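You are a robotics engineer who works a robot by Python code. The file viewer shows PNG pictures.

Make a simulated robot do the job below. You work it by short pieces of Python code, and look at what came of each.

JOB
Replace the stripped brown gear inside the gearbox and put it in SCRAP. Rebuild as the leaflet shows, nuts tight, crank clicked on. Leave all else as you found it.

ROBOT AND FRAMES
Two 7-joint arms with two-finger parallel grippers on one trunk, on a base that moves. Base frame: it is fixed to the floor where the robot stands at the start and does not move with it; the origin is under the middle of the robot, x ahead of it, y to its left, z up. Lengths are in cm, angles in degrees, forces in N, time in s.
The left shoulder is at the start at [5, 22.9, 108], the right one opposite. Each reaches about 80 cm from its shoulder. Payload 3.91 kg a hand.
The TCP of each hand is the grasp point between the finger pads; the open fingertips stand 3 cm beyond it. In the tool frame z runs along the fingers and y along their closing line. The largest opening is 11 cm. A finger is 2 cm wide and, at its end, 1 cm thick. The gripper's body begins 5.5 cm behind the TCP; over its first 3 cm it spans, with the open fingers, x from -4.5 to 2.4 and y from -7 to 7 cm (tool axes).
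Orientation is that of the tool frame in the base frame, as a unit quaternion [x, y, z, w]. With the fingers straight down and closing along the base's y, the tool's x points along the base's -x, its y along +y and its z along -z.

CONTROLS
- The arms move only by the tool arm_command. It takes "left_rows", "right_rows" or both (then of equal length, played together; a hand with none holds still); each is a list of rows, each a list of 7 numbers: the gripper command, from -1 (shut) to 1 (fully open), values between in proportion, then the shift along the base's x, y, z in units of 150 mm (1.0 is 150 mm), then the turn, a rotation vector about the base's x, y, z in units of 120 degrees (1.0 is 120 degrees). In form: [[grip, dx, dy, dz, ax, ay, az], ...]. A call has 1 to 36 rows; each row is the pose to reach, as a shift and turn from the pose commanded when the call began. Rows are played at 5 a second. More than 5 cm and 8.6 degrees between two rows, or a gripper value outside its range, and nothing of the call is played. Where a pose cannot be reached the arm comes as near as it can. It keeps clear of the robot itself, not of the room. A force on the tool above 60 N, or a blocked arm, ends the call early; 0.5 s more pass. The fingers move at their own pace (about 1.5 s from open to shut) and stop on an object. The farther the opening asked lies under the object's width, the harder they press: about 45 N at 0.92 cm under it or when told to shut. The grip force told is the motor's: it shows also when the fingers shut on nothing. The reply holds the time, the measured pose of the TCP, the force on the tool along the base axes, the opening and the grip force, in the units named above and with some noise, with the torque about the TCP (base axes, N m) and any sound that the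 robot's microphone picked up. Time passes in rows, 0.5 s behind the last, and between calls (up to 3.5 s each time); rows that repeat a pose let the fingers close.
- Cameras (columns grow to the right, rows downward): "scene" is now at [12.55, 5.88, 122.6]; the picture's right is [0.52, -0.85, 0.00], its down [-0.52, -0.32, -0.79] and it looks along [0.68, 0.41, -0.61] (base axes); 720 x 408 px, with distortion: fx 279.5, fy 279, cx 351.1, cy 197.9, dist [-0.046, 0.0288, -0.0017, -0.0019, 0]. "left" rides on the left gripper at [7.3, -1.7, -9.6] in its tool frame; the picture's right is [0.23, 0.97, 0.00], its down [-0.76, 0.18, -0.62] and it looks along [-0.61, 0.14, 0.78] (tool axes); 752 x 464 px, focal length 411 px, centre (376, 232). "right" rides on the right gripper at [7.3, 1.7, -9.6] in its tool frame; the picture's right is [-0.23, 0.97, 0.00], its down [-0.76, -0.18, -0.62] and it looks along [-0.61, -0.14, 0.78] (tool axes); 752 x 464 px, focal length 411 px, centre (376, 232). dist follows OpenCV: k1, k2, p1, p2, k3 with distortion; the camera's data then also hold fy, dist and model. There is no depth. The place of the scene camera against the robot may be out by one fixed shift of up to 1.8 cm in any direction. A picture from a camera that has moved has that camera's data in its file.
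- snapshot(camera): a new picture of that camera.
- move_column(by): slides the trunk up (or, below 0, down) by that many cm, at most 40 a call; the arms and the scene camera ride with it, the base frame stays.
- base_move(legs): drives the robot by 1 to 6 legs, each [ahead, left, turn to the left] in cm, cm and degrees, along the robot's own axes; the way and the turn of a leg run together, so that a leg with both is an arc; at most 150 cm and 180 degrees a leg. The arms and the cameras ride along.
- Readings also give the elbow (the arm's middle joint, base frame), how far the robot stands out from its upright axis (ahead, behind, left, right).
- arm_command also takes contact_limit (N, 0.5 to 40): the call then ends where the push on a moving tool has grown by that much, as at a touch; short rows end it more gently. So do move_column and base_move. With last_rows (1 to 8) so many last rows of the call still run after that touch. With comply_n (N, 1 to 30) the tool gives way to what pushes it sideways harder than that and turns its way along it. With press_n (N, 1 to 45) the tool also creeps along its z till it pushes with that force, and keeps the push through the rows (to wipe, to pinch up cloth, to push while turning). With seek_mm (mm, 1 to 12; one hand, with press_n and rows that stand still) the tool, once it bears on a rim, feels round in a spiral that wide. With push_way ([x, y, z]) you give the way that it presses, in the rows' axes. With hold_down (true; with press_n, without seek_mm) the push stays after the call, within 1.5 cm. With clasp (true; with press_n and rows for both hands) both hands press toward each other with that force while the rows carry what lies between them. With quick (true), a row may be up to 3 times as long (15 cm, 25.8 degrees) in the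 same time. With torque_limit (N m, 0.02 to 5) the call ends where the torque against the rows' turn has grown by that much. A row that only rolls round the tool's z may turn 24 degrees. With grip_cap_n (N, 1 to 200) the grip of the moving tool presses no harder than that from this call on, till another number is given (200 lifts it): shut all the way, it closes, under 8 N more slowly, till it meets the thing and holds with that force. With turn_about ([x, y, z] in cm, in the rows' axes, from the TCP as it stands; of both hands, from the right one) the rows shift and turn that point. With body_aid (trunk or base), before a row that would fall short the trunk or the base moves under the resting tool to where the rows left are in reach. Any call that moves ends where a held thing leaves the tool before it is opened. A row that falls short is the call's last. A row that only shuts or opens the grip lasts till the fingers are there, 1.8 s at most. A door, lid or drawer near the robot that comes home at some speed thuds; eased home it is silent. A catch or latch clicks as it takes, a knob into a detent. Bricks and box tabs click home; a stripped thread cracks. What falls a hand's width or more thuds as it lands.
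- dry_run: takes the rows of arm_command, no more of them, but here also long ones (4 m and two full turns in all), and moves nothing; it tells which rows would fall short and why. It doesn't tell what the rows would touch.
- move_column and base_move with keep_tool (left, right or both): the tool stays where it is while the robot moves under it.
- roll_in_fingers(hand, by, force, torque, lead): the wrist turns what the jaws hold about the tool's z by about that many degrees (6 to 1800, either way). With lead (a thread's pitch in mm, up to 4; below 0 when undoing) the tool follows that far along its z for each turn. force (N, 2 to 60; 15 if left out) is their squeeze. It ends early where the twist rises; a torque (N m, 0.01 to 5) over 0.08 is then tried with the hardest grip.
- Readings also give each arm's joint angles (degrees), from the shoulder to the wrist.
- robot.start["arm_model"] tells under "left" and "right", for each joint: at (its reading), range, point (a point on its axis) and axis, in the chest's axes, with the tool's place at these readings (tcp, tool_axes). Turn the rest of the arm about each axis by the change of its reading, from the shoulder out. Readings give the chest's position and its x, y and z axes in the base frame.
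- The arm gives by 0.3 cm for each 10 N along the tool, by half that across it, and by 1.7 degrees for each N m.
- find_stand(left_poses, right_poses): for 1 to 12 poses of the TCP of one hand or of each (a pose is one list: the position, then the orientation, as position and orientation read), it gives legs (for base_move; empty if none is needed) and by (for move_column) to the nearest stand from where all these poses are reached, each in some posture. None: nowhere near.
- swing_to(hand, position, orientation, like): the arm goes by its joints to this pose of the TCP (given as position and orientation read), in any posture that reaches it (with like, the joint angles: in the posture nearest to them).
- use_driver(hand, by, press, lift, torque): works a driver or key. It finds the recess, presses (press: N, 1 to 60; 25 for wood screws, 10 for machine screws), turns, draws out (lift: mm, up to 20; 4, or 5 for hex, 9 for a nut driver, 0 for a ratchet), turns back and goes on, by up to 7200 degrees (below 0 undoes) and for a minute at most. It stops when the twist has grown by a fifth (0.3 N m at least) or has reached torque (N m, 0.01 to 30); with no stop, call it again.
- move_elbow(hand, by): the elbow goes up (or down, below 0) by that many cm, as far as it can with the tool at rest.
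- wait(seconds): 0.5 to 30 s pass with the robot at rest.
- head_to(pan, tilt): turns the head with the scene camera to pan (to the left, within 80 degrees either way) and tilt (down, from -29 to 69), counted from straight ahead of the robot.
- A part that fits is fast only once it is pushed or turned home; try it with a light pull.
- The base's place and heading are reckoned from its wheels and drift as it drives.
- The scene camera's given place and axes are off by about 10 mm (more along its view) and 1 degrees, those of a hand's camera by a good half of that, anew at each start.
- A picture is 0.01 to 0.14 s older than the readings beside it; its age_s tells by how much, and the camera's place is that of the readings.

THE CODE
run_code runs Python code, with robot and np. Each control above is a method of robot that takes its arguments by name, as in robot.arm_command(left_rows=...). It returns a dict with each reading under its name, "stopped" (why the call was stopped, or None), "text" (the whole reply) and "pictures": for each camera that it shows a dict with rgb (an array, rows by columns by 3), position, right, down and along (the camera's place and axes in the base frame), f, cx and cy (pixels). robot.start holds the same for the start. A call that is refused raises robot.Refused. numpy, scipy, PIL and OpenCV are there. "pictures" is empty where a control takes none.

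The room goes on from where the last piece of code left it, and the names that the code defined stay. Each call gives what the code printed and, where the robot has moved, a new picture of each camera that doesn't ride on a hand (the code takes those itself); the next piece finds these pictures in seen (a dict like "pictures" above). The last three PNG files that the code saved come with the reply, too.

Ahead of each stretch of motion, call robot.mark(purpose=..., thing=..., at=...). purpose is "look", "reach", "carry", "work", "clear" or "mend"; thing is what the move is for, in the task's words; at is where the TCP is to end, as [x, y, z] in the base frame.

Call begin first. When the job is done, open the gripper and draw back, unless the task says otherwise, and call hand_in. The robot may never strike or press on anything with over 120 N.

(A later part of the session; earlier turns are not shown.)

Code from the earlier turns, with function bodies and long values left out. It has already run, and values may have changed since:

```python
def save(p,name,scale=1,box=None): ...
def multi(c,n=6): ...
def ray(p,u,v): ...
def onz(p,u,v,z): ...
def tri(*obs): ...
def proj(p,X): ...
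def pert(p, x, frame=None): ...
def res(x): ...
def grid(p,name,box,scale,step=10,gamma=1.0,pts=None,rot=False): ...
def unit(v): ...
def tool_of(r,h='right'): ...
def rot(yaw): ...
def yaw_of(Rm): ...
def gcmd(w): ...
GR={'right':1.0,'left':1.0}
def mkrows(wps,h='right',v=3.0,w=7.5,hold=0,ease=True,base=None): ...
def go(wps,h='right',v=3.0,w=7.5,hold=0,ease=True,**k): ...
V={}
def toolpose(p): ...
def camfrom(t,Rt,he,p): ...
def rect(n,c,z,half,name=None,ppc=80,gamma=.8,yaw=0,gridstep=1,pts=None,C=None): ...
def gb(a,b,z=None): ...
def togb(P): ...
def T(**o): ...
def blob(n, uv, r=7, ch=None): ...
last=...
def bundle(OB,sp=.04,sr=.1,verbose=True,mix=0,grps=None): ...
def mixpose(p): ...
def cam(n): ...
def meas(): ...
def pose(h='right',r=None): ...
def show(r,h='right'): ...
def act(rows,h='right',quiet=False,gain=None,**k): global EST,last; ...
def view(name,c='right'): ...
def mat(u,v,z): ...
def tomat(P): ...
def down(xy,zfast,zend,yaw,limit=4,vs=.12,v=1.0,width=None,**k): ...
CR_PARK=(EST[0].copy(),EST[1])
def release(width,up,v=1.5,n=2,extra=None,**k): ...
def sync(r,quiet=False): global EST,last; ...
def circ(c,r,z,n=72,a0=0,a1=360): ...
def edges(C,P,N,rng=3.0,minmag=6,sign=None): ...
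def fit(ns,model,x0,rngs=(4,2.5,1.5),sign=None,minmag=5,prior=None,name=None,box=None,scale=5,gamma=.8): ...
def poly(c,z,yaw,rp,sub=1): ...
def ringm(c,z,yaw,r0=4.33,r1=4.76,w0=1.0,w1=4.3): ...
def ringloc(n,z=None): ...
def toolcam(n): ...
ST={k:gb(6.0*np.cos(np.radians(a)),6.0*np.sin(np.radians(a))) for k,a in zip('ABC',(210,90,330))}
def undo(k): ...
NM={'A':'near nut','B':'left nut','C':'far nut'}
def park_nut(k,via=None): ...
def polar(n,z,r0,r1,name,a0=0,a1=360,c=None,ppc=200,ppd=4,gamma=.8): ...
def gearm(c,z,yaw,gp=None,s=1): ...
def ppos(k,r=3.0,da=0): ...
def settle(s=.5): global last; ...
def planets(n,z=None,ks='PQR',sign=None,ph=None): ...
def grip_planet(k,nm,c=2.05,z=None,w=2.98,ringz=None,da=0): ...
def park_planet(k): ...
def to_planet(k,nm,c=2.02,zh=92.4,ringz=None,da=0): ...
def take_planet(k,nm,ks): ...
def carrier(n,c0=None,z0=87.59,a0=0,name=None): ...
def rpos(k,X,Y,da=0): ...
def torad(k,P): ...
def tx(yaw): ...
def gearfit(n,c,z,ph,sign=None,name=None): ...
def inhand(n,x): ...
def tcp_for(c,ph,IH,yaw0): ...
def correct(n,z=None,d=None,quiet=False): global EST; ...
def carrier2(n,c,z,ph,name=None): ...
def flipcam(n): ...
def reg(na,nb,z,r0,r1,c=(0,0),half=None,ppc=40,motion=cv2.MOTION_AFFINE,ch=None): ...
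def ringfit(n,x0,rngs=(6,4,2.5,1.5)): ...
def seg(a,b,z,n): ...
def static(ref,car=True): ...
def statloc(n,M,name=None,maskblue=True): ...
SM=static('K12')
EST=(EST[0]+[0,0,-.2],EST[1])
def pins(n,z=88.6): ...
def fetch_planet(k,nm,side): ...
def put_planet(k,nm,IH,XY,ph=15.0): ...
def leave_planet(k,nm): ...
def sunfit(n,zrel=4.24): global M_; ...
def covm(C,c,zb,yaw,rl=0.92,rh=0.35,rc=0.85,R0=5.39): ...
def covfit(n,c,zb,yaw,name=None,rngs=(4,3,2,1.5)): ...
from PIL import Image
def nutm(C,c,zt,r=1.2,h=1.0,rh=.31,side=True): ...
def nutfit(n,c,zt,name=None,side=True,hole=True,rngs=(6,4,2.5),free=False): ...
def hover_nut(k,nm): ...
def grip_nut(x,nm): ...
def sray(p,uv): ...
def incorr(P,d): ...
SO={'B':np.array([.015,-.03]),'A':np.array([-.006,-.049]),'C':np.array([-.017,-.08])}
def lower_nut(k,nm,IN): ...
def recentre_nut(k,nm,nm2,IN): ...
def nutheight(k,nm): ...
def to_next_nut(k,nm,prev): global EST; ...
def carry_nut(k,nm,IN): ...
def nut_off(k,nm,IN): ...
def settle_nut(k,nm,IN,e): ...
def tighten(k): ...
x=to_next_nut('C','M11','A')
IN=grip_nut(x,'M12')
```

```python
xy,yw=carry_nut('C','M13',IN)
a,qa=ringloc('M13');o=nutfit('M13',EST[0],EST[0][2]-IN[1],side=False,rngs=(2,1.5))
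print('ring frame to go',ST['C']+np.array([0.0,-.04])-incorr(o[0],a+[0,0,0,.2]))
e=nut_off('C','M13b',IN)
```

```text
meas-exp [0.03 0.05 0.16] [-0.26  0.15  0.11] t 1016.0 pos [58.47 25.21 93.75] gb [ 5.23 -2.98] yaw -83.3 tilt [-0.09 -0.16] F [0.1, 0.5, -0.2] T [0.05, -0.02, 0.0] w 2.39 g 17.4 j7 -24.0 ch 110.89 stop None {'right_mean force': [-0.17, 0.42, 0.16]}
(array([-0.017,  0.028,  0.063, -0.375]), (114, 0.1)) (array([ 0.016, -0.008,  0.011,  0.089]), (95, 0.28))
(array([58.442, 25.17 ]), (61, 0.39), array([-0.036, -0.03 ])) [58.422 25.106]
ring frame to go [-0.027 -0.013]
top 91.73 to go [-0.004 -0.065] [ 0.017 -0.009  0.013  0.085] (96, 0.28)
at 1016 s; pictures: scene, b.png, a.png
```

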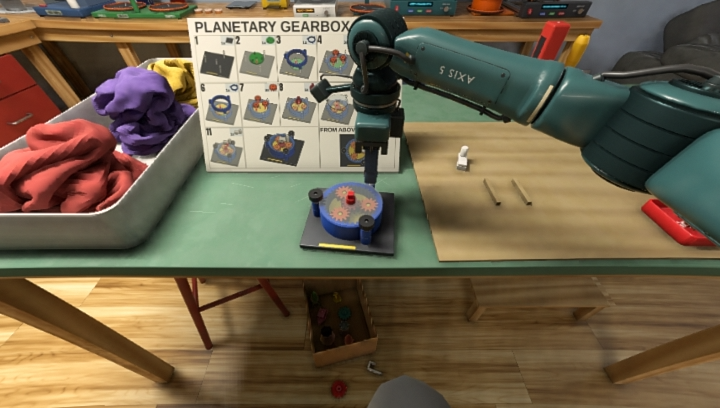

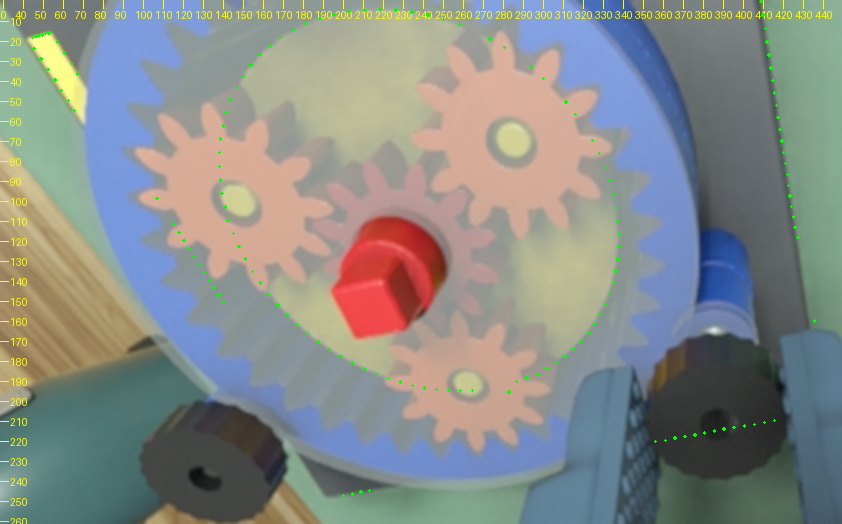

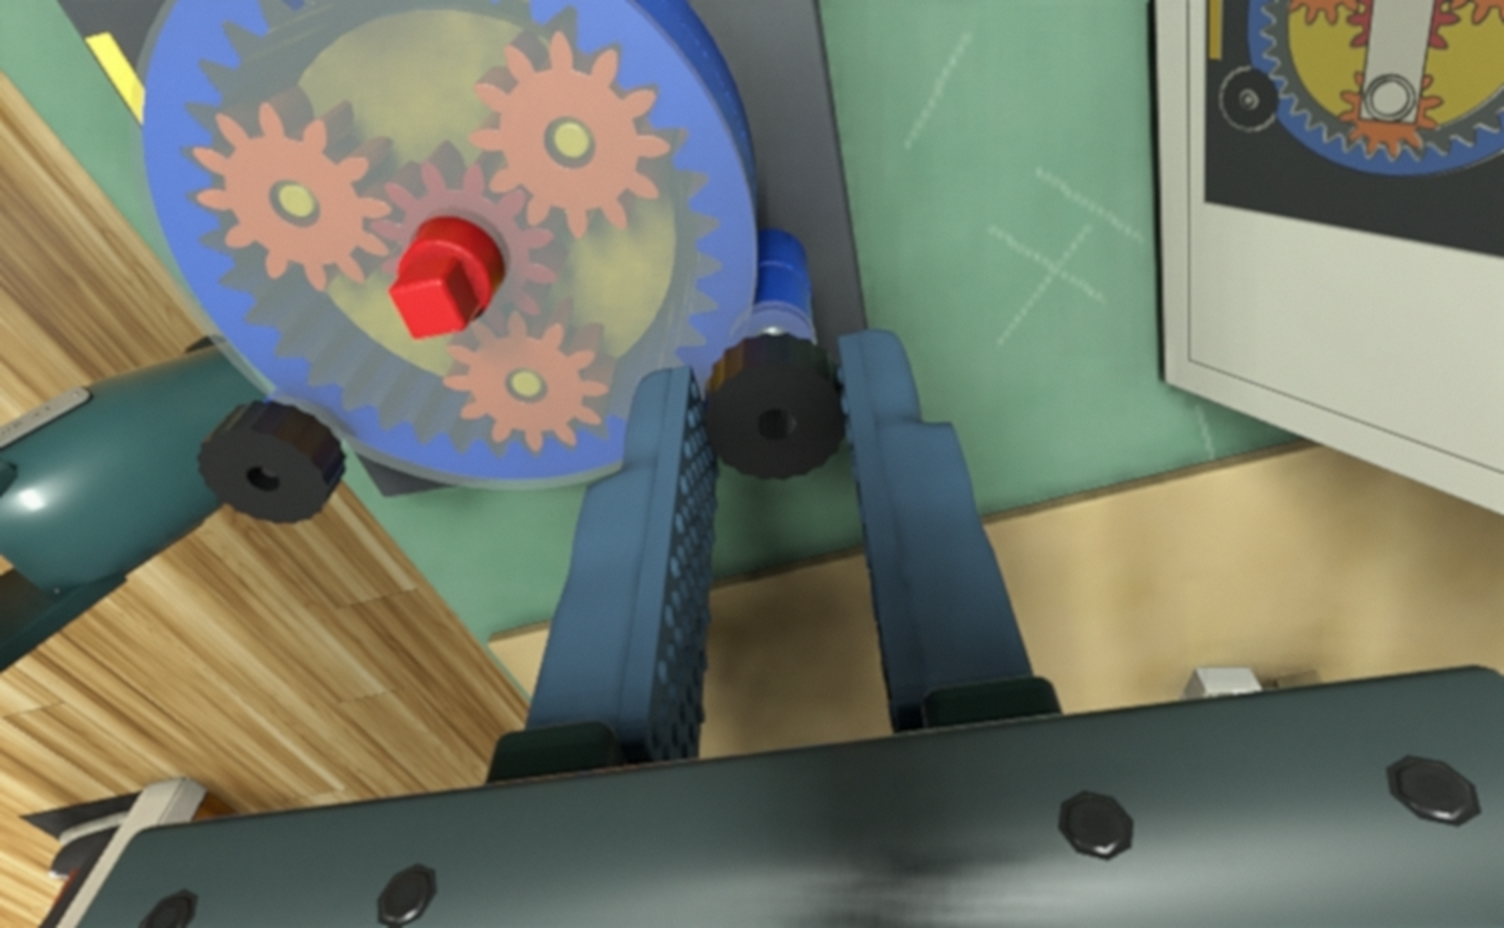

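```python
xy=EST[0][:2]+np.array([-.012,-.035]);yw=yaw_of(EST[1].as_matrix())
go([([*xy,91.5+IN[1]],yw,None,.1),([*xy,90.6+IN[1]],yw,None,.1)],ease=False,contact_limit=3.5)
e=nut_off('C','M14',IN);save(V['M14'],'a.png',2)
```

```text
meas-exp [-0.06 -0.08  0.21] [-0.06 -0.26  0.17] t 1018.9 pos [58.38 25.1  92.81] gb [ 5.12 -3.08] yaw -83.2 tilt [ 0.26 -0.06] F [0.6, 0.4, -0.2] T [0.01, 0.03, 0.02] w 2.39 g 16.5 j7 -23.7 ch 110.88 stop stopped in row 12 (right hand): the force on the tool changed by as much as was asked; the commanded pose now lies on the row's line, as far along as the tool got {'stopped in row 12 (right hand)': "the force on the tool changed by as much as was asked; the commanded pose now lies on the row's line, as far along as the tool got"}
top 90.92 to go [-0.001 -0.046] [-0.06  -0.097 -0.114  0.183] (97, 0.27)
at 1019 s; pictures: scene, a.png
```

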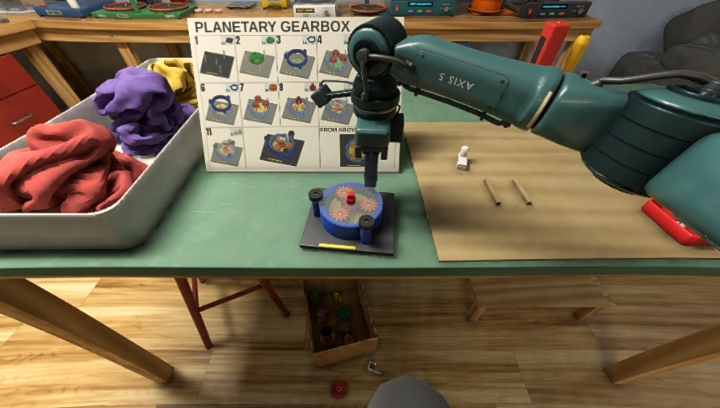

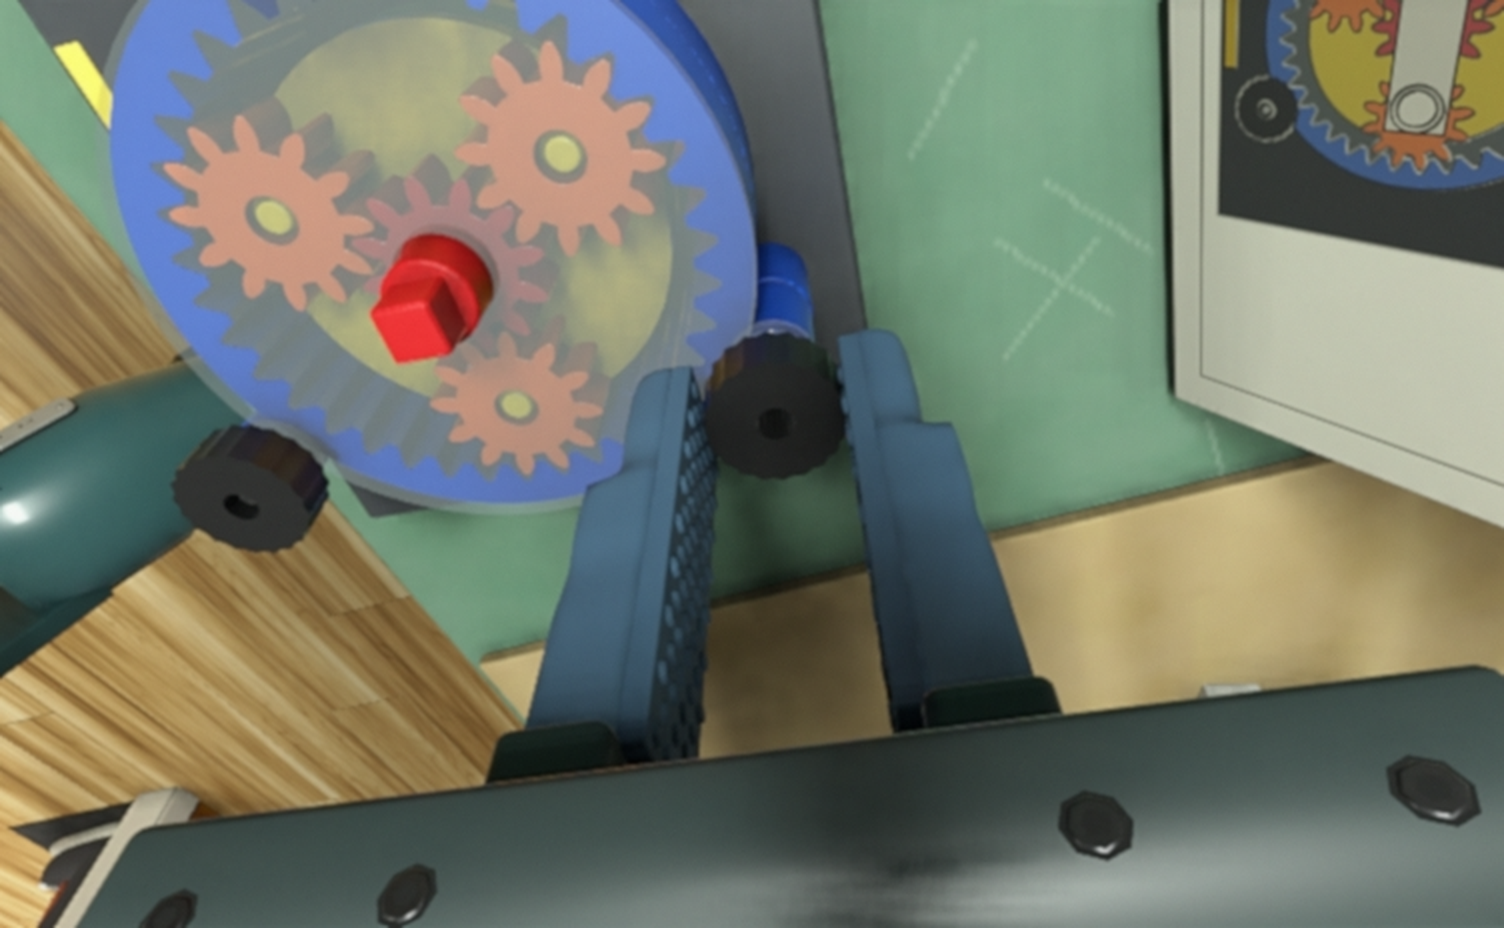

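```python
r=tighten('C');nutheight('C','M15')
```

```text
t 1078.2 pos [58.33 25.14 92.55] gb [ 5.08 -3.03] yaw 95.6 tilt [0.36 0.25] F [0.2, 0.4, -0.3] T [-0.01, 0.03, 0.01] w 3.81 g 0.0 j7 157.6 ch 110.89 stop None {'right_mean force': [-0.03, 0.15, -0.1], 'fingers rolled': 1080.0, 'strokes': 7}
t 1142.7 pos [58.36 25.09 92.29] gb [ 5.1  -3.09] yaw -143.0 tilt [0.91 0.59] F [0.2, 0.2, -0.1] T [-0.01, -0.03, 0.0] w 3.86 g 0.0 j7 36.9 ch 110.89 stop None {'right_mean force': [0.17, 0.05, 0.08], 'fingers rolled': 599.0, 'strokes': 8}
t 1209.0 pos [58.31 25.17 92.29] gb [ 5.07 -3.  ] yaw -142.1 tilt [1.05 1.13] F [0.3, 0.0, 0.1] T [0.02, 0.0, -0.02] w 3.74 g 0.1 j7 36.2 ch 110.89 stop None {'right_mean force': [0.17, 0.0, 0.27], 'fingers rolled': 539.0, 'strokes': 10}
plate [-0.193  0.022 -0.142  0.108] (106, 0.3)
nut [0.036 0.06 ] 90.42147467028092 (69, 0.39)
at 1209 s; pictures: scene, b.png, a.png
```

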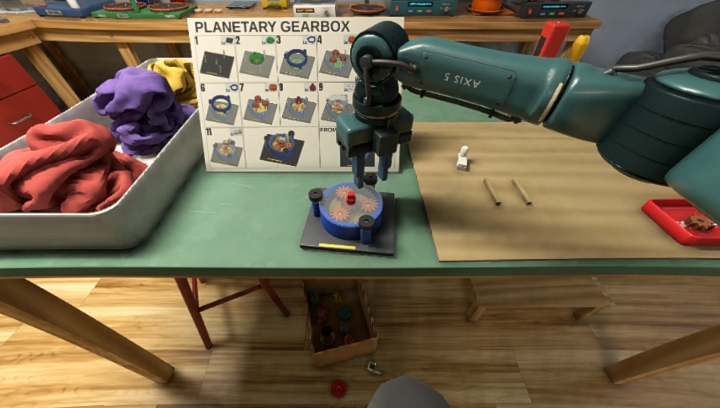

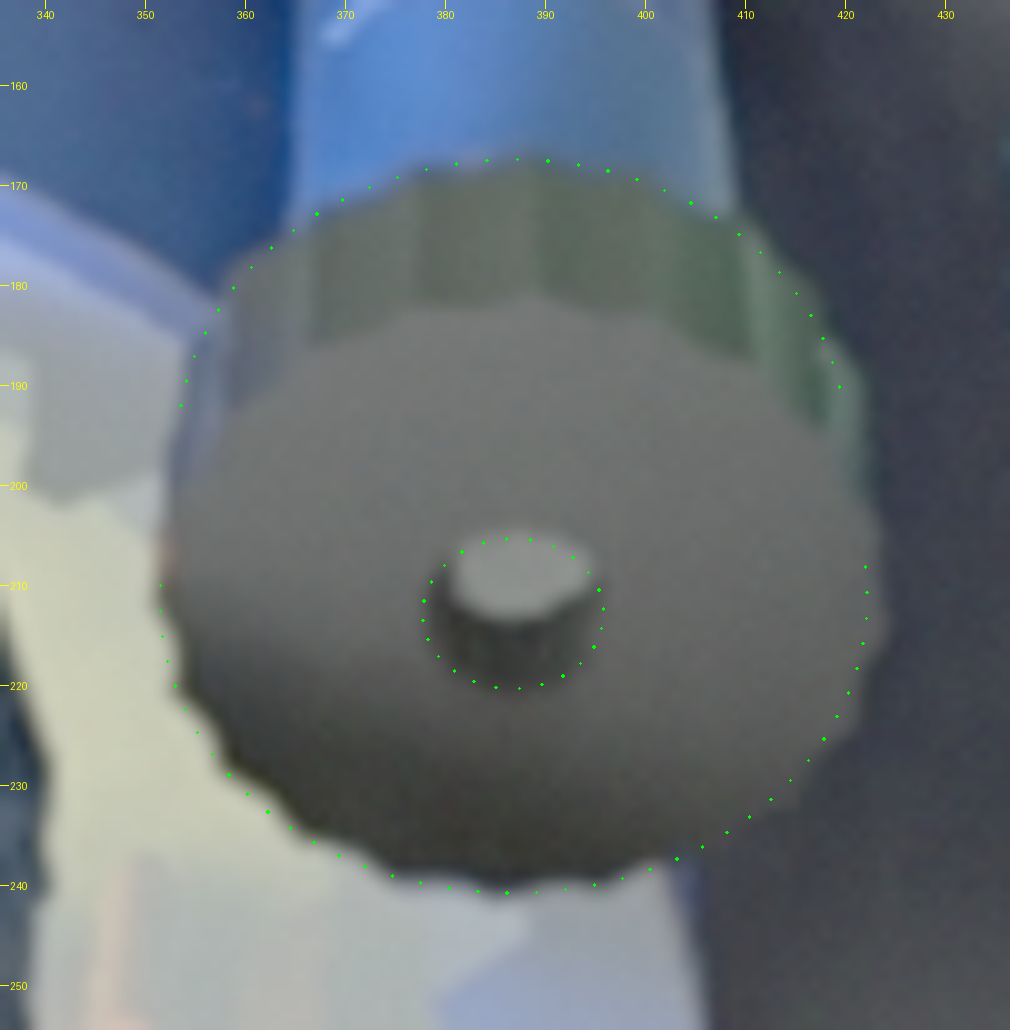

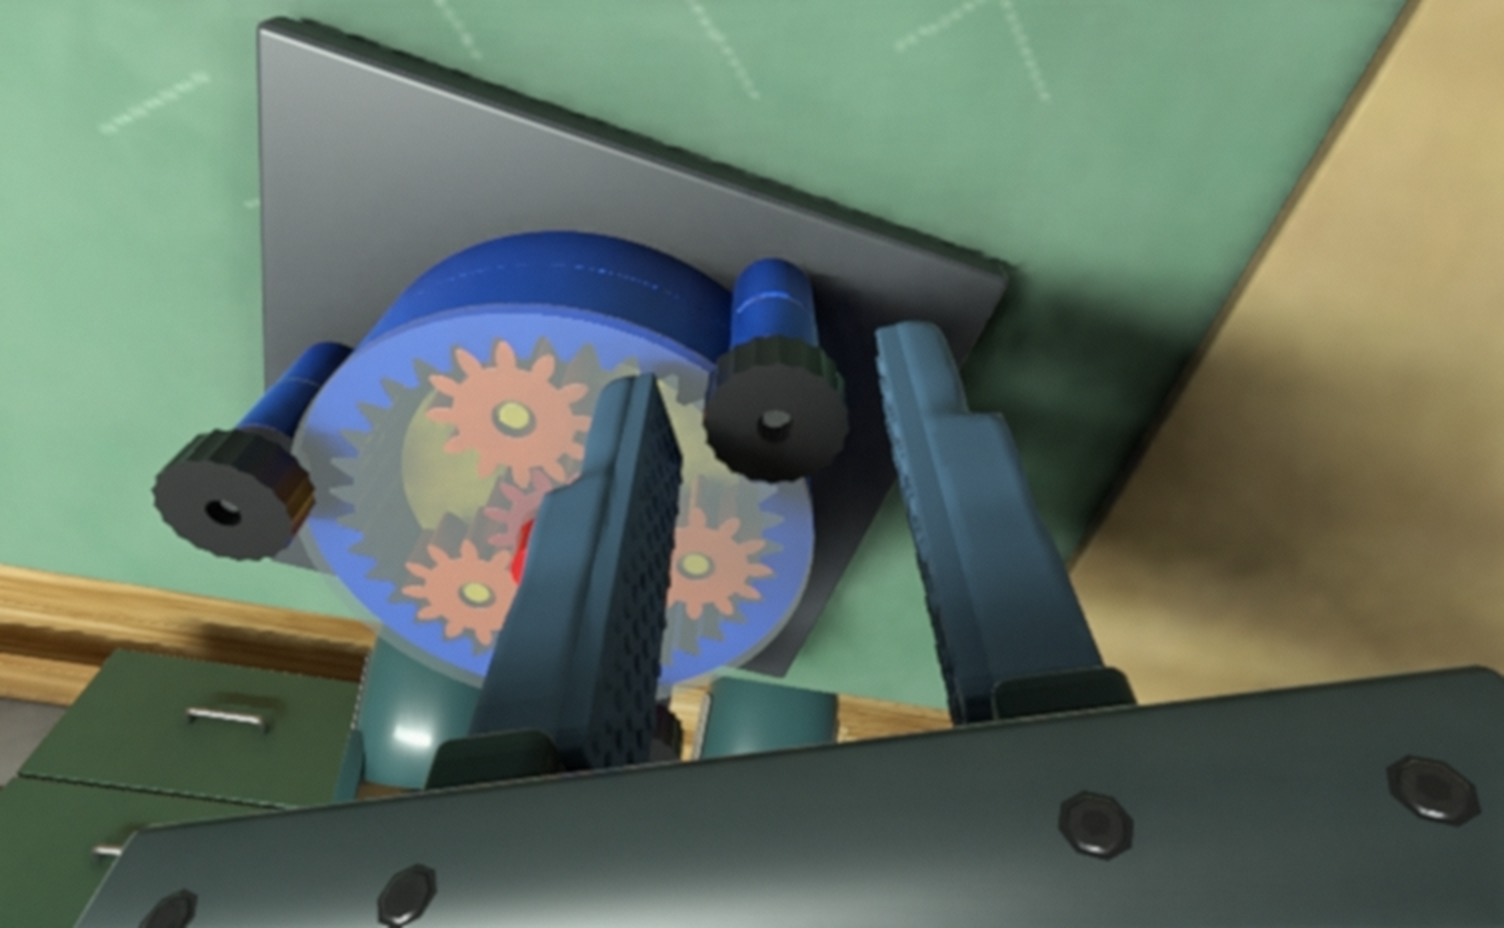

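```python
print(last['text'][-300:]);print(last.get('heard'))
EST=meas();p0,R0_=EST;y0=yaw_of(R0_.as_matrix())
robot.mark(purpose='work',thing=NM['C'],at=list(p0))
rows=mkrows([(p0+[0,0,.05],y0,2.9)],ease=False)
rows+=[[gcmd(2.3)]+rows[-1][1:]]+[[-1.]+rows[-1][1:]]*3
r=act(rows);view('M16')
rows=[[-1.,0,0,0,0,0,-2.5*(i+1)/120] for i in range(14)]
r=act(rows,torque_limit=.48,gain=1);p=view('M17');save(p,'a.png',2)
print(yaw_of(V['M17']['pose'][1])-yaw_of(V['M16']['pose'][1]))
grid(V['M16'],'b.png',(340,155,440,255),8,gamma=.5);grid(V['M17'],'c.png',(340,155,440,255),8,gamma=.5)
```

```text
06]
trunk travel left (down, up): [-32.8, 17.5]
robot x, y, heading: [7.04, 15.05, 13.0]
stands out: [61.9, 29.5, 56.9, 33.9]
chest position: [6.81, 15.31, 110.89]
chest axes: [[0.974, 0.2264, 0.0], [-0.2264, 0.974, 0.0], [0.0, 0.0, 1.0]]
head pan, tilt: [0.0, 44.0]
fingers rolled: 539.0
strokes: 10
None
meas-exp [ 0.01 -0.08  0.12] [-0.07  0.32  0.15] t 1210.3 pos [58.32 25.15 92.37] gb [ 5.07 -3.03] yaw -142.1 tilt [-0.09 -0.02] F [-0.3, -0.7, -0.1] T [0.04, -0.02, 0.02] w 2.33 g 43.6 j7 35.3 ch 110.89 stop None {'right_mean force': [0.15, 0.17, 0.18]}
meas-exp [0.01 0.05 0.06] [-0.05  0.27 31.59] t 1211.3 pos [58.32 25.19 92.43] gb [ 5.08 -2.98] yaw -145.5 tilt [-0.34 -0.14] F [-0.1, -0.4, -0.1] T [0.07, 0.1, -0.14] w 2.32 g 44.2 j7 38.5 ch 110.89 stop stopped in row 3 (right hand): the torque grew by the amount asked; the commanded pose is now the measured one {'stopped in row 3 (right hand)': 'the torque grew by the amount asked; the commanded pose is now the measured one'}
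-3.4148371389929366
at 1211 s; pictures: scene, a.png, b.png, c.png
```

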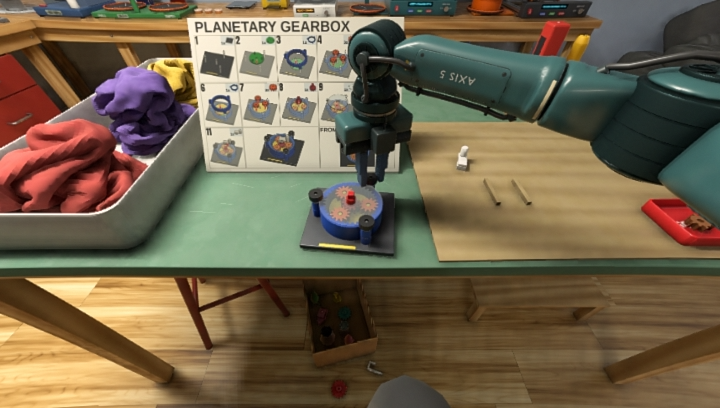

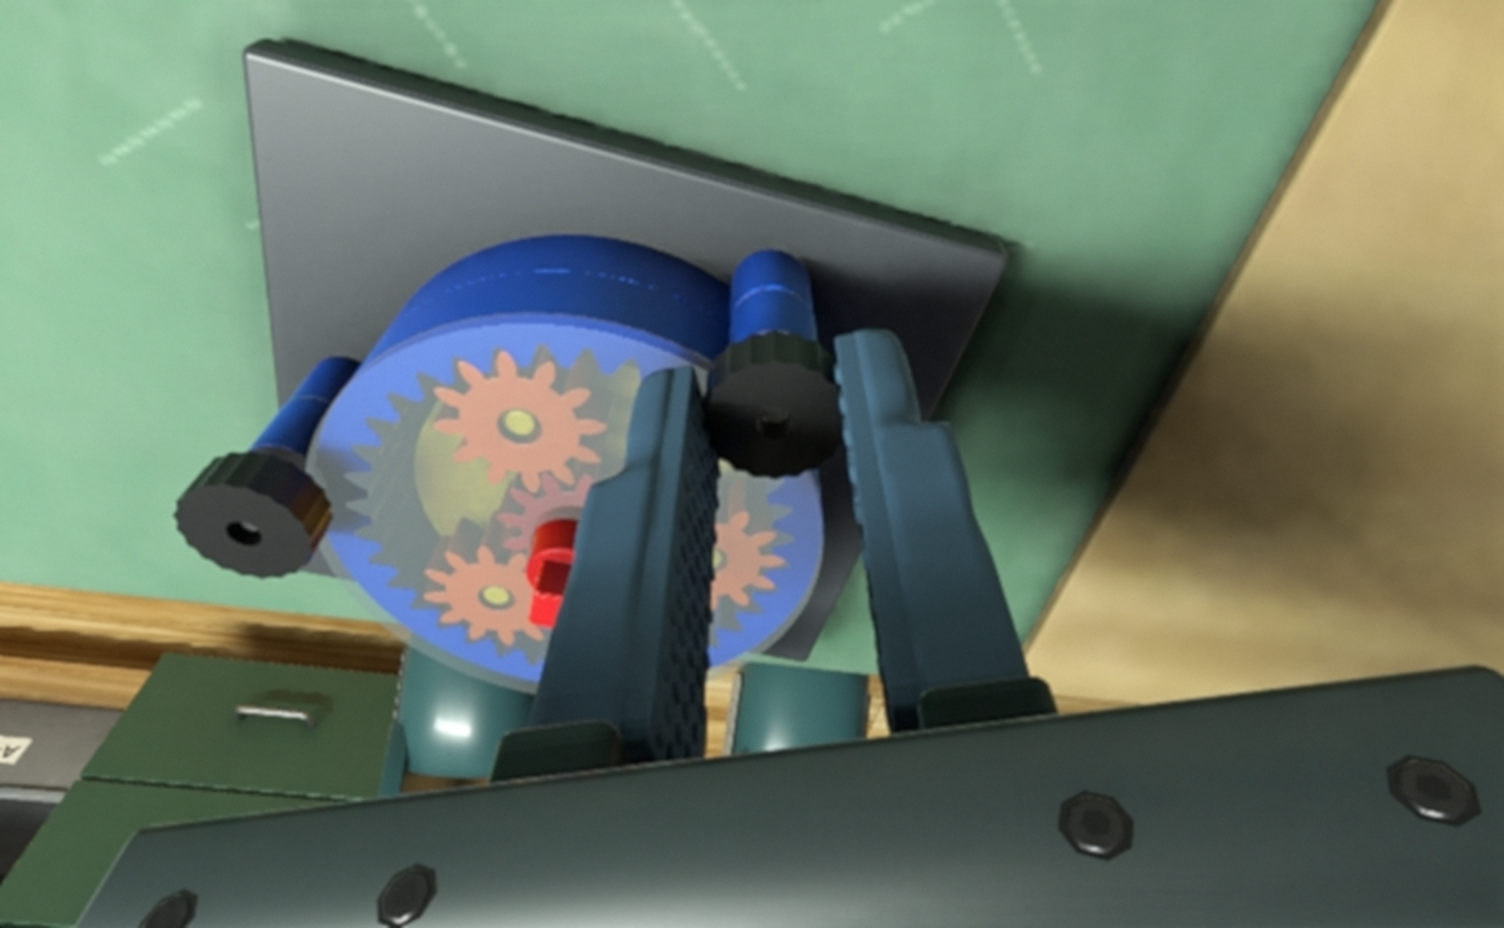

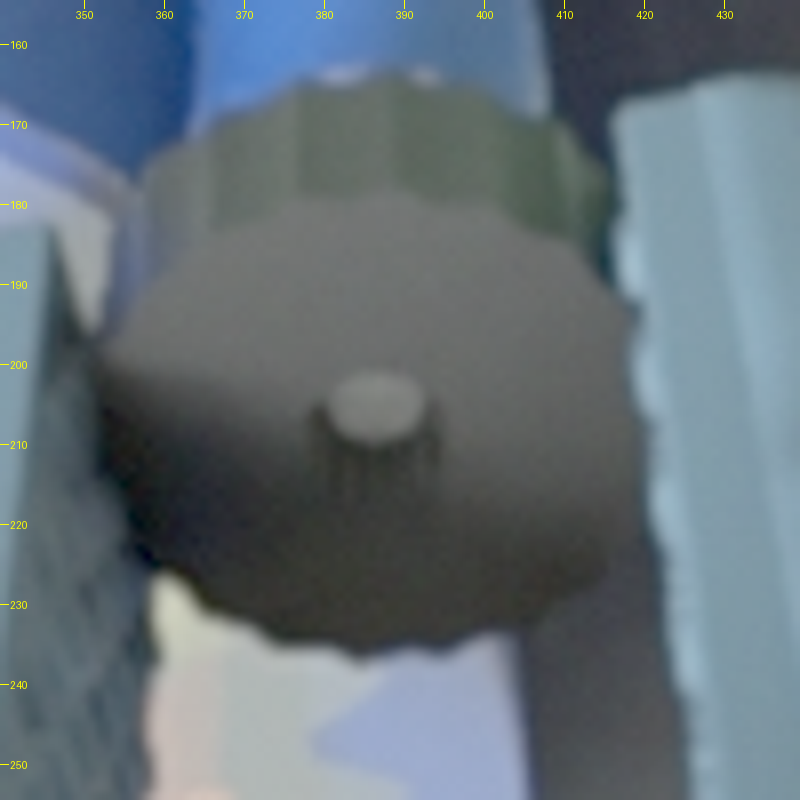

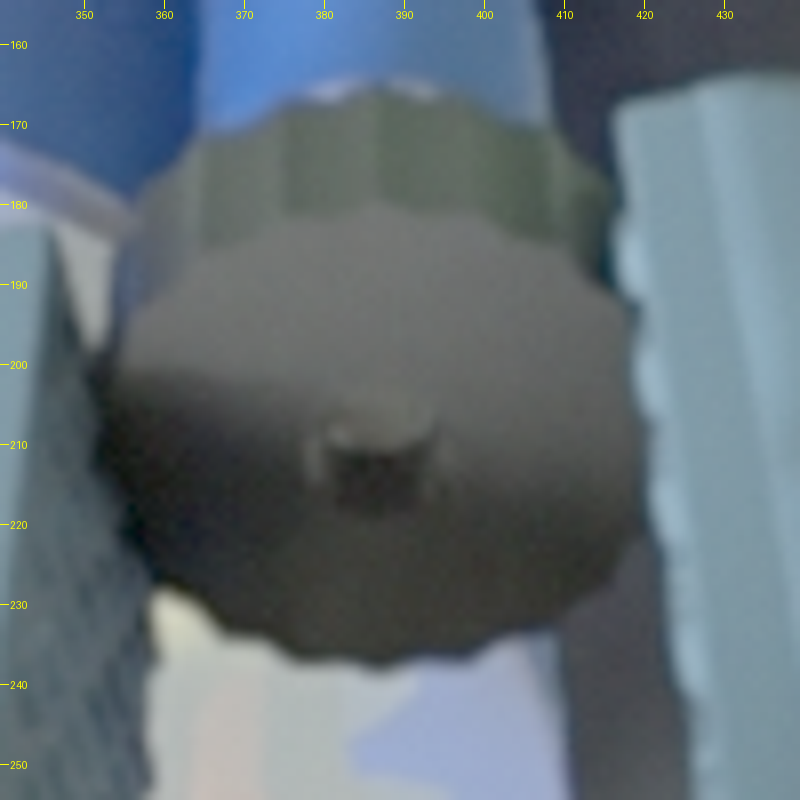

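```python
for n in V:
    if n[0]=='R' and 'pose' in V[n]: t,Rt=V[n]['pose'];print(n,t.round(2),round(yaw_of(Rt),1),V[n]['r']['right_width'],V[n]['r'].get('time_s'))
print([n for n in V if n[0]=='R'])
ns=[n for n in V if n[0]=='R'][-6:]
ims=[np.array(Image.fromarray(V[n]['rgb']).crop((230,20,550,400)).resize((640,760),Image.BICUBIC)) for n in ns]
Image.fromarray(np.concatenate(ims[:3],1)).save('a.png');Image.fromarray(np.concatenate(ims[3:],1)).save('b.png');print(ns)
```

```text
R1 [ 46.36  28.57 102.83] 13.1 10.98 6.3
R2 [ 50.49  29.04 102.  ] -35.3 7.46 8.9
R3 [53.84 27.68 99.05] -83.0 3.94 11.6
R4 [53.09 27.57 93.  ] -83.2 3.3 14.6
R5 [52.88 27.55 93.04] -83.5 1.73 17.2
R6 [52.85 27.56 93.71] -83.5 1.73 18.8
R7 [72.61  7.4  90.55] -5.0 1.73 22.1
R8 [72.7   7.37 87.65] -5.1 1.73 24.6
R9 [72.74  7.33 92.67] -5.1 3.34 26.6
['R1', 'R2', 'R3', 'R0', 'R4', 'R5', 'R6', 'R7', 'R8', 'R9']
['R4', 'R5', 'R6', 'R7', 'R8', 'R9']
at 1211 s; pictures: a.png, b.png
```

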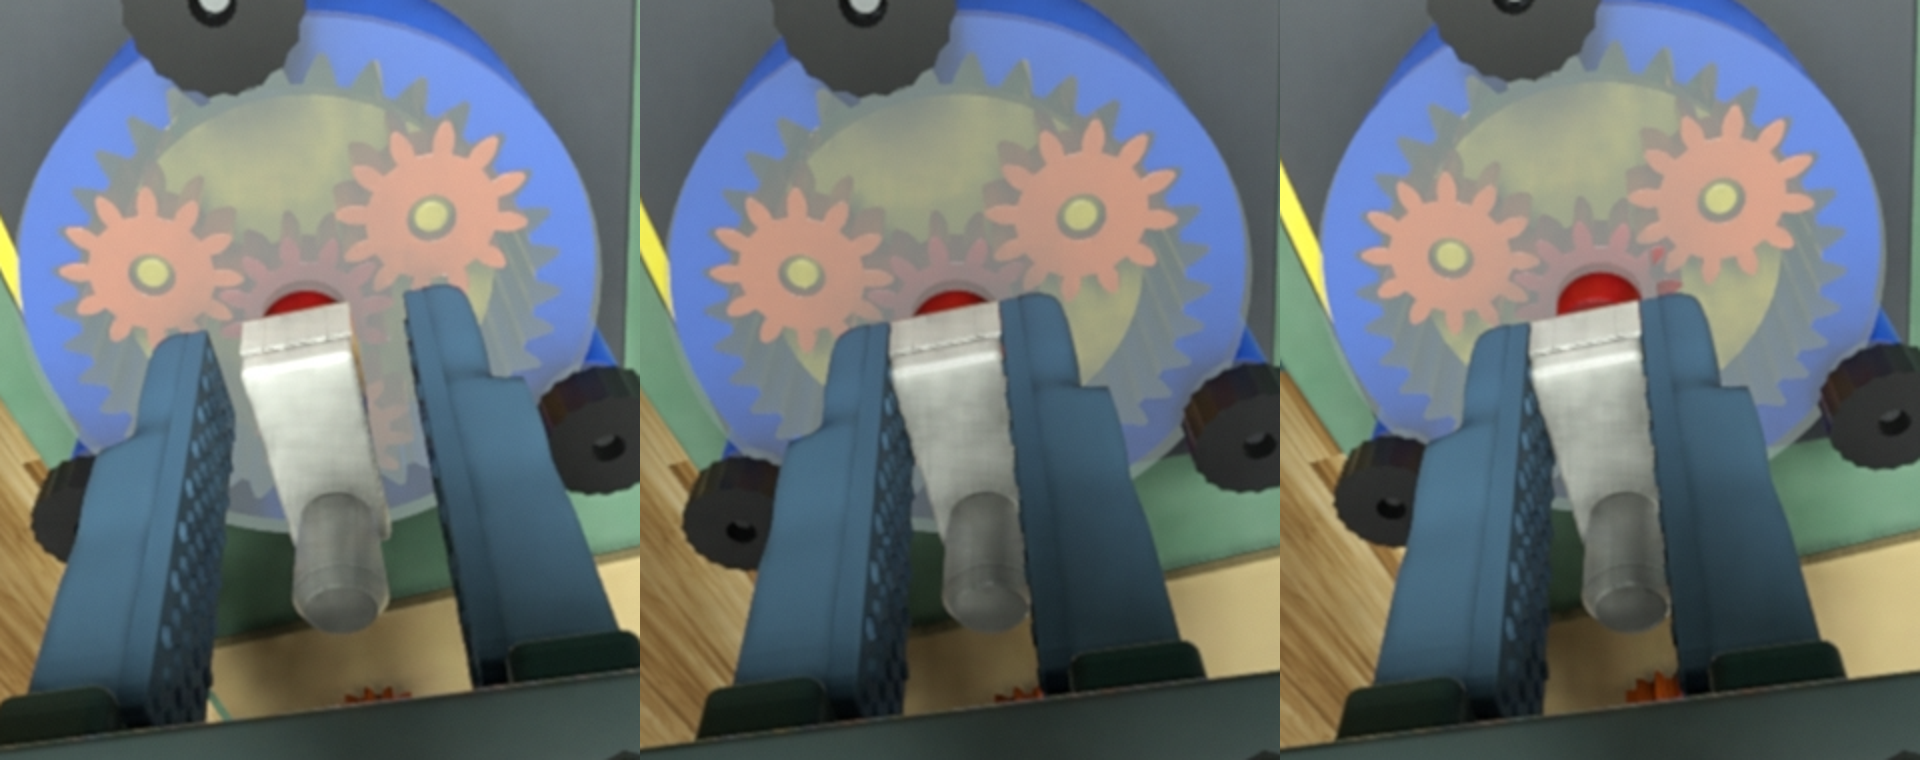

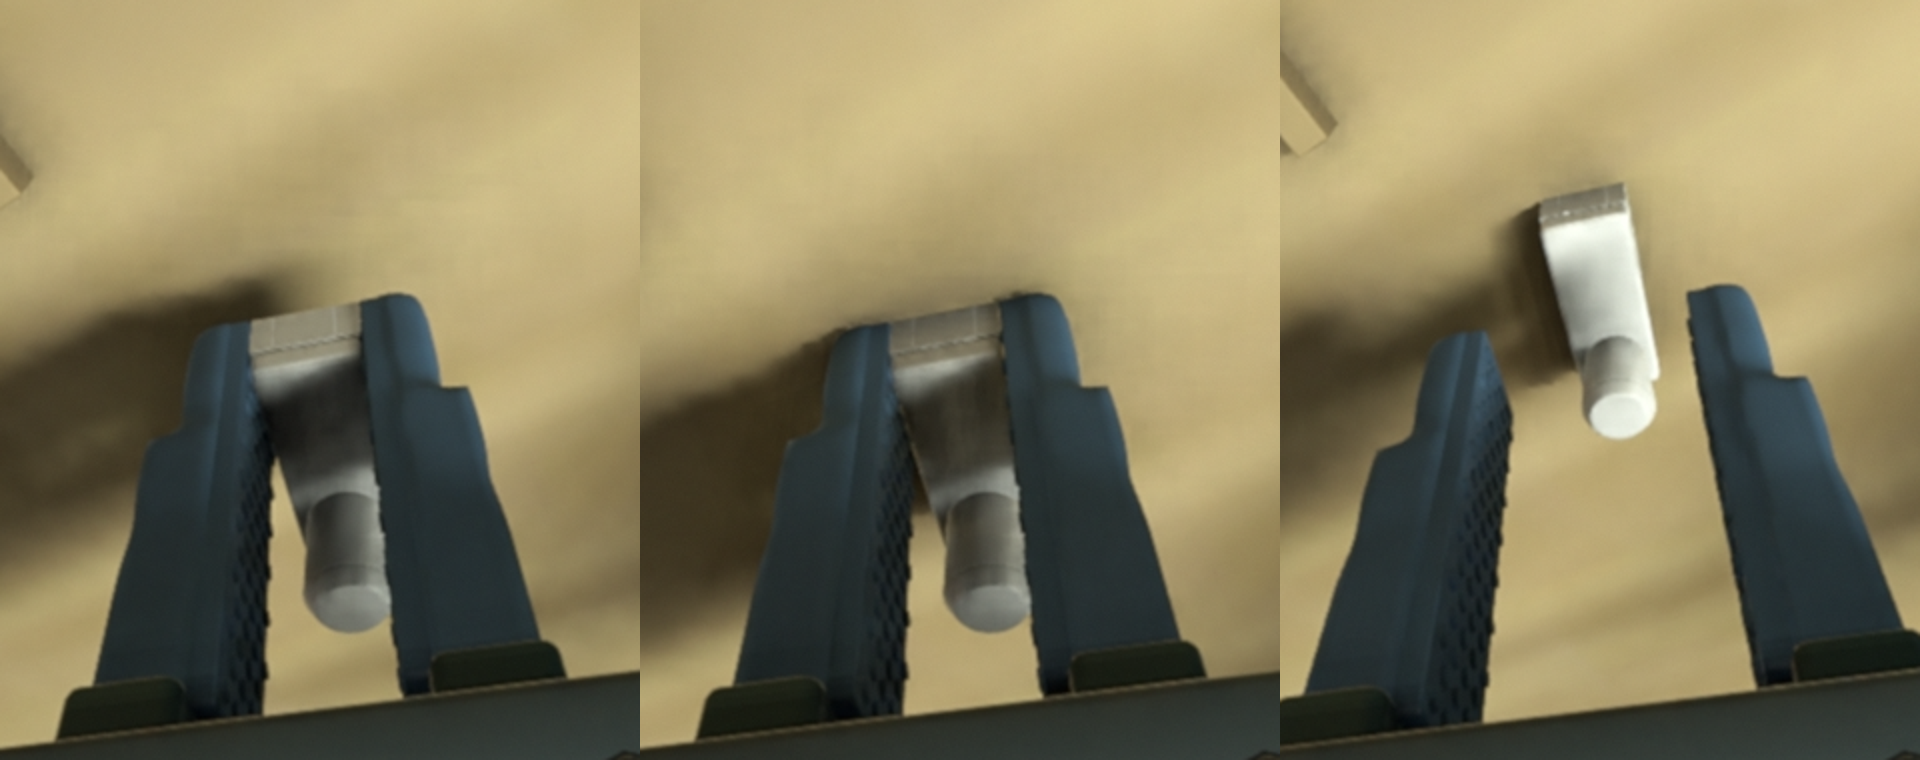

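```python
robot.mark(purpose='clear',thing=NM['C'],at=list(EST[0]+[0,0,2.8]))
p0,R0_=EST;y0=yaw_of(R0_.as_matrix())
rows=[[gcmd(3.4),0,0,0,0,0,0]]*2;GR['right']=gcmd(3.4)
rows+=mkrows([(p0+[0,0,2.0],y0,3.4,1.0)],ease=False)
act(rows)
pk,Rk=CR_PARK;yk=yaw_of(Rk.as_matrix());p0=EST[0];y0=yaw_of(EST[1].as_matrix())
robot.mark(purpose='reach',thing='crank',at=list(pk))
go([(p0+[.6,-1.2,1.4],y0+16,None),([*(pk[:2]+[-1.5,1.8]),94.2],yk-14,3.4),([*pk[:2],90.4],yk,3.4,1.7)],v=4,w=8.2,hold=4)
p=view('X1');save(p,'a.png',2)
A=[rect(n,pk[:2]+[1,0],86.2,3.2,'t.png',ppc=100,yaw=0) for n in ['R8','R9','X1']]
Image.fromarray(np.concatenate(A,1)).save('b.png')
```

```text
meas-exp [ 0.04 -0.24  0.06] [-0.02 -0.19  0.62] t 1212.8 pos [58.34 25.12 94.45] gb [ 5.09 -3.05] yaw -145.3 tilt [ 0.06 -0.01] F [-0.1, 0.3, -0.3] T [-0.01, 0.01, -0.02] w 3.42 g 0.0 j7 38.3 ch 110.89 stop None {}
meas-exp [0.03 0.06 0.05] [-0.1  -0.01  0.57] t 1217.9 pos [72.72  7.41 90.43] gb [ 17.32 -22.31] yaw -4.7 tilt [ 0.01 -0.06] F [0.4, -0.7, -0.7] T [-0.03, 0.03, 0.01] w 3.42 g 0.0 j7 -137.9 ch 110.89 stop None {'right_mean force': [0.18, 0.11, 0.02]}
at 1218 s; pictures: scene, a.png, t.png, b.png
```

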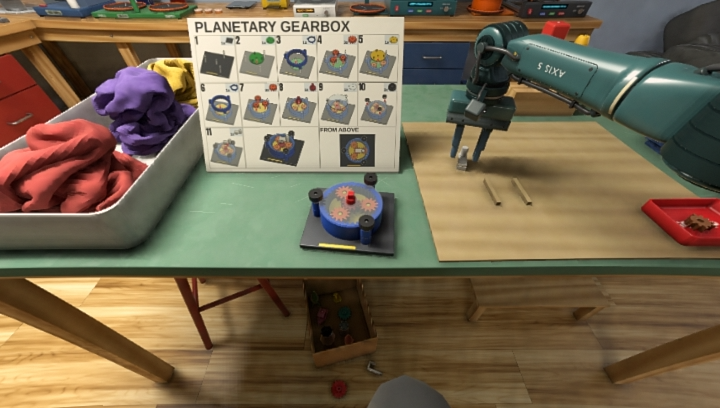

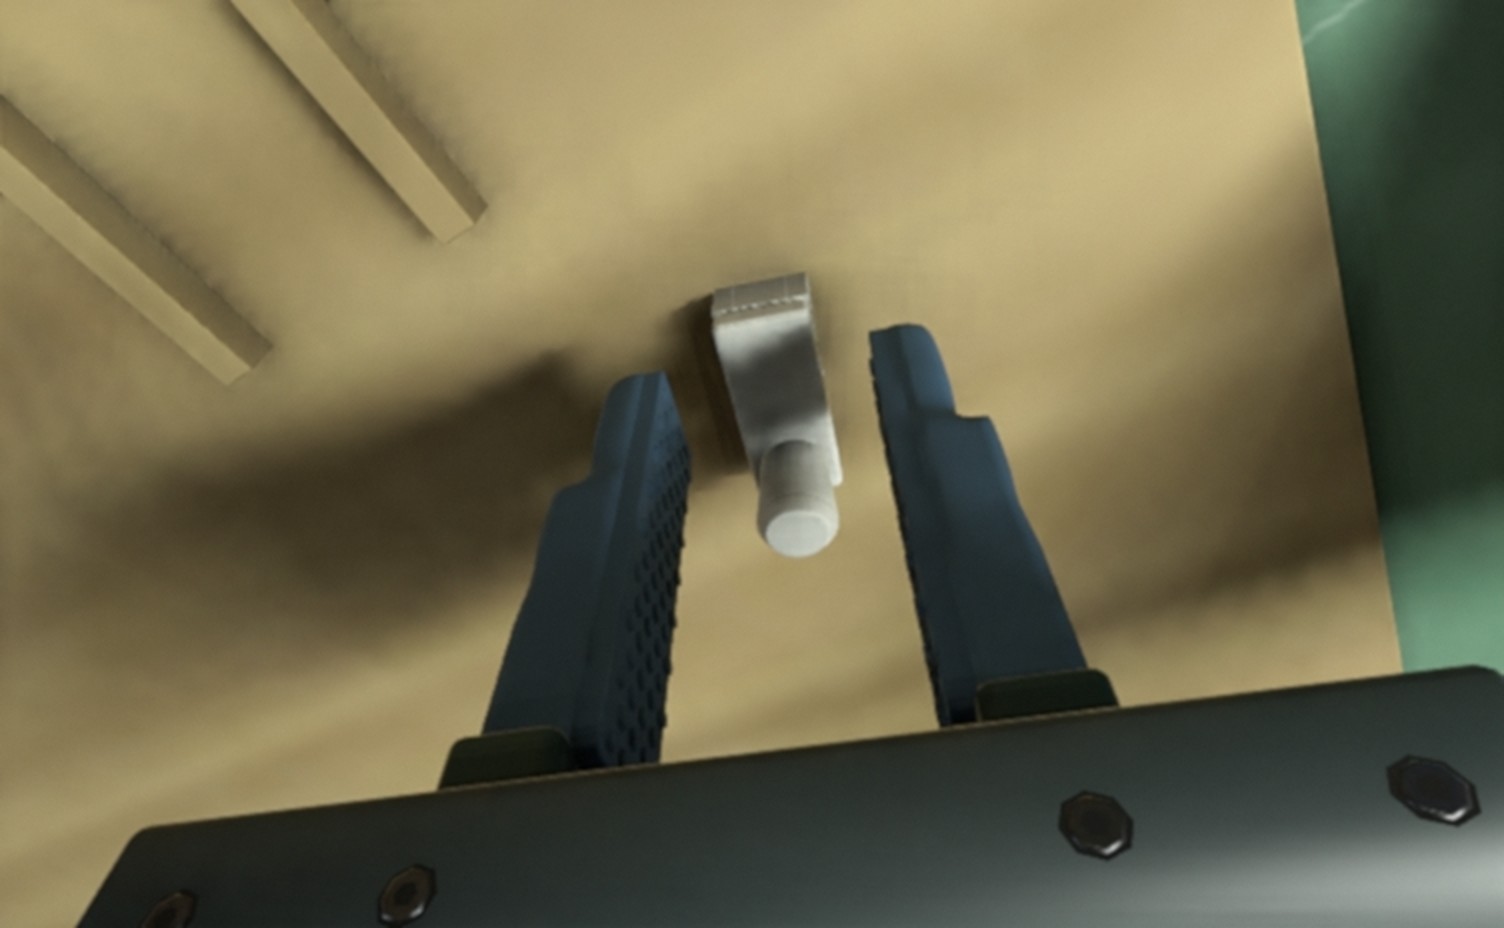

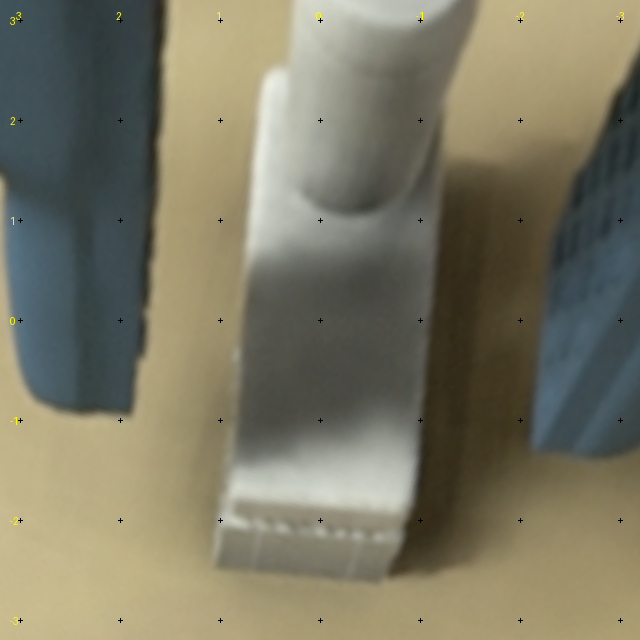

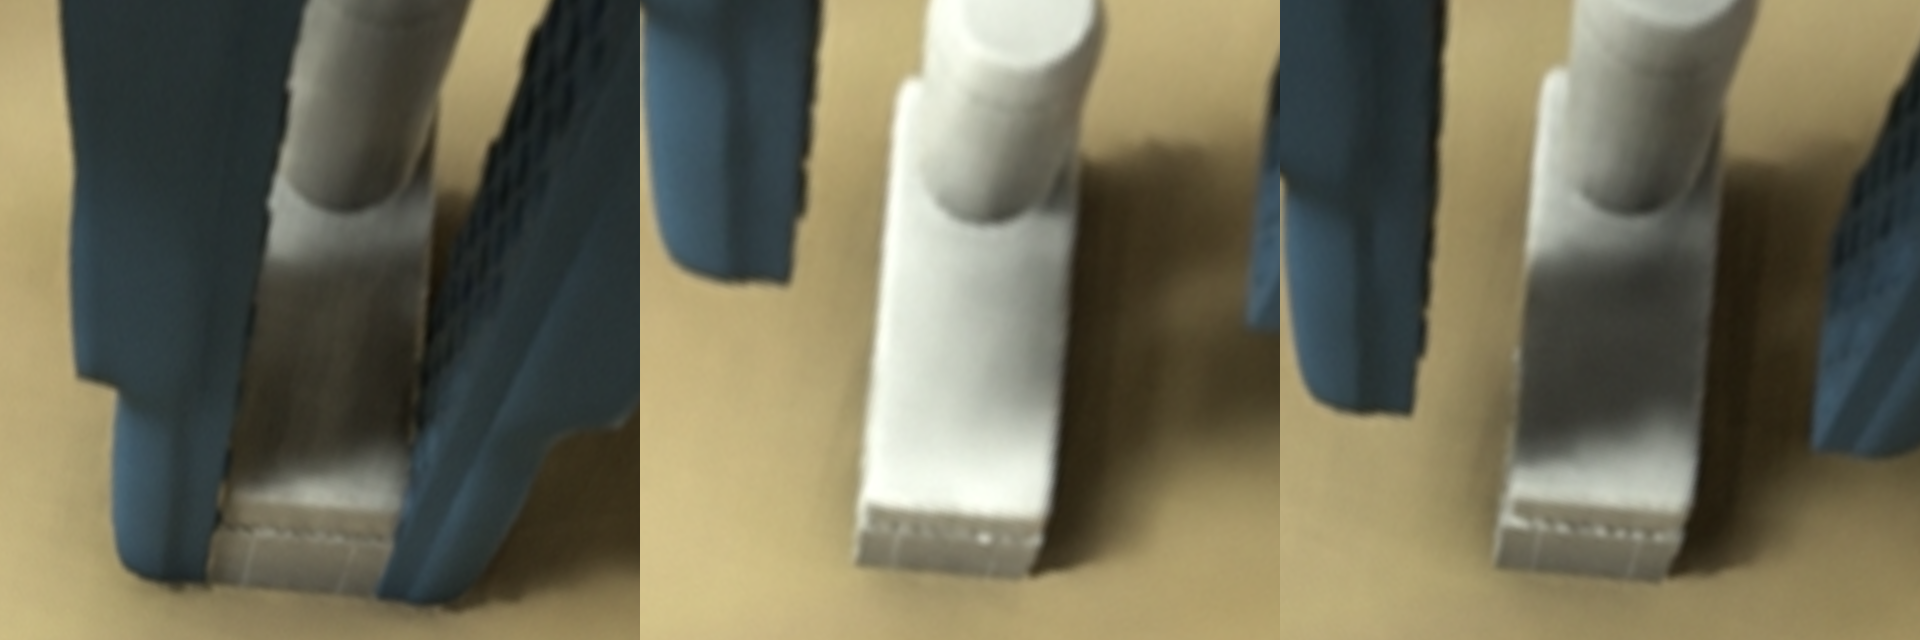

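```python
xy=pk[:2]+[.03,-.04];yw=-4.8
r=go([([*xy,88.9],yw,3.1,.6),([*xy,87.72],yw,2.8,.3)],ease=False,hold=2,contact_limit=3)
view('X2')
def crk(n,z=1.45,name=None):
    return rect(None,(.6,0),-z,2.6,C=flipcam(n),ppc=120)
Image.fromarray(np.concatenate([crk('R5'),crk('R8'),crk('X2')],1)).save('b.png')
```

```text
meas-exp [ 0.07 -0.13 -0.01] [-0.11 -0.12 -0.06] t 1220.0 pos [72.75  7.29 87.72] gb [ 17.34 -22.43] yaw -4.8 tilt [ 0.04 -0.03] F [0.6, 0.1, -0.4] T [0.0, -0.01, 0.01] w 2.82 g 0.1 j7 -137.9 ch 110.89 stop None {'right_mean force': [0.13, 0.07, 0.25]}
at 1220 s; pictures: scene, b.png
```

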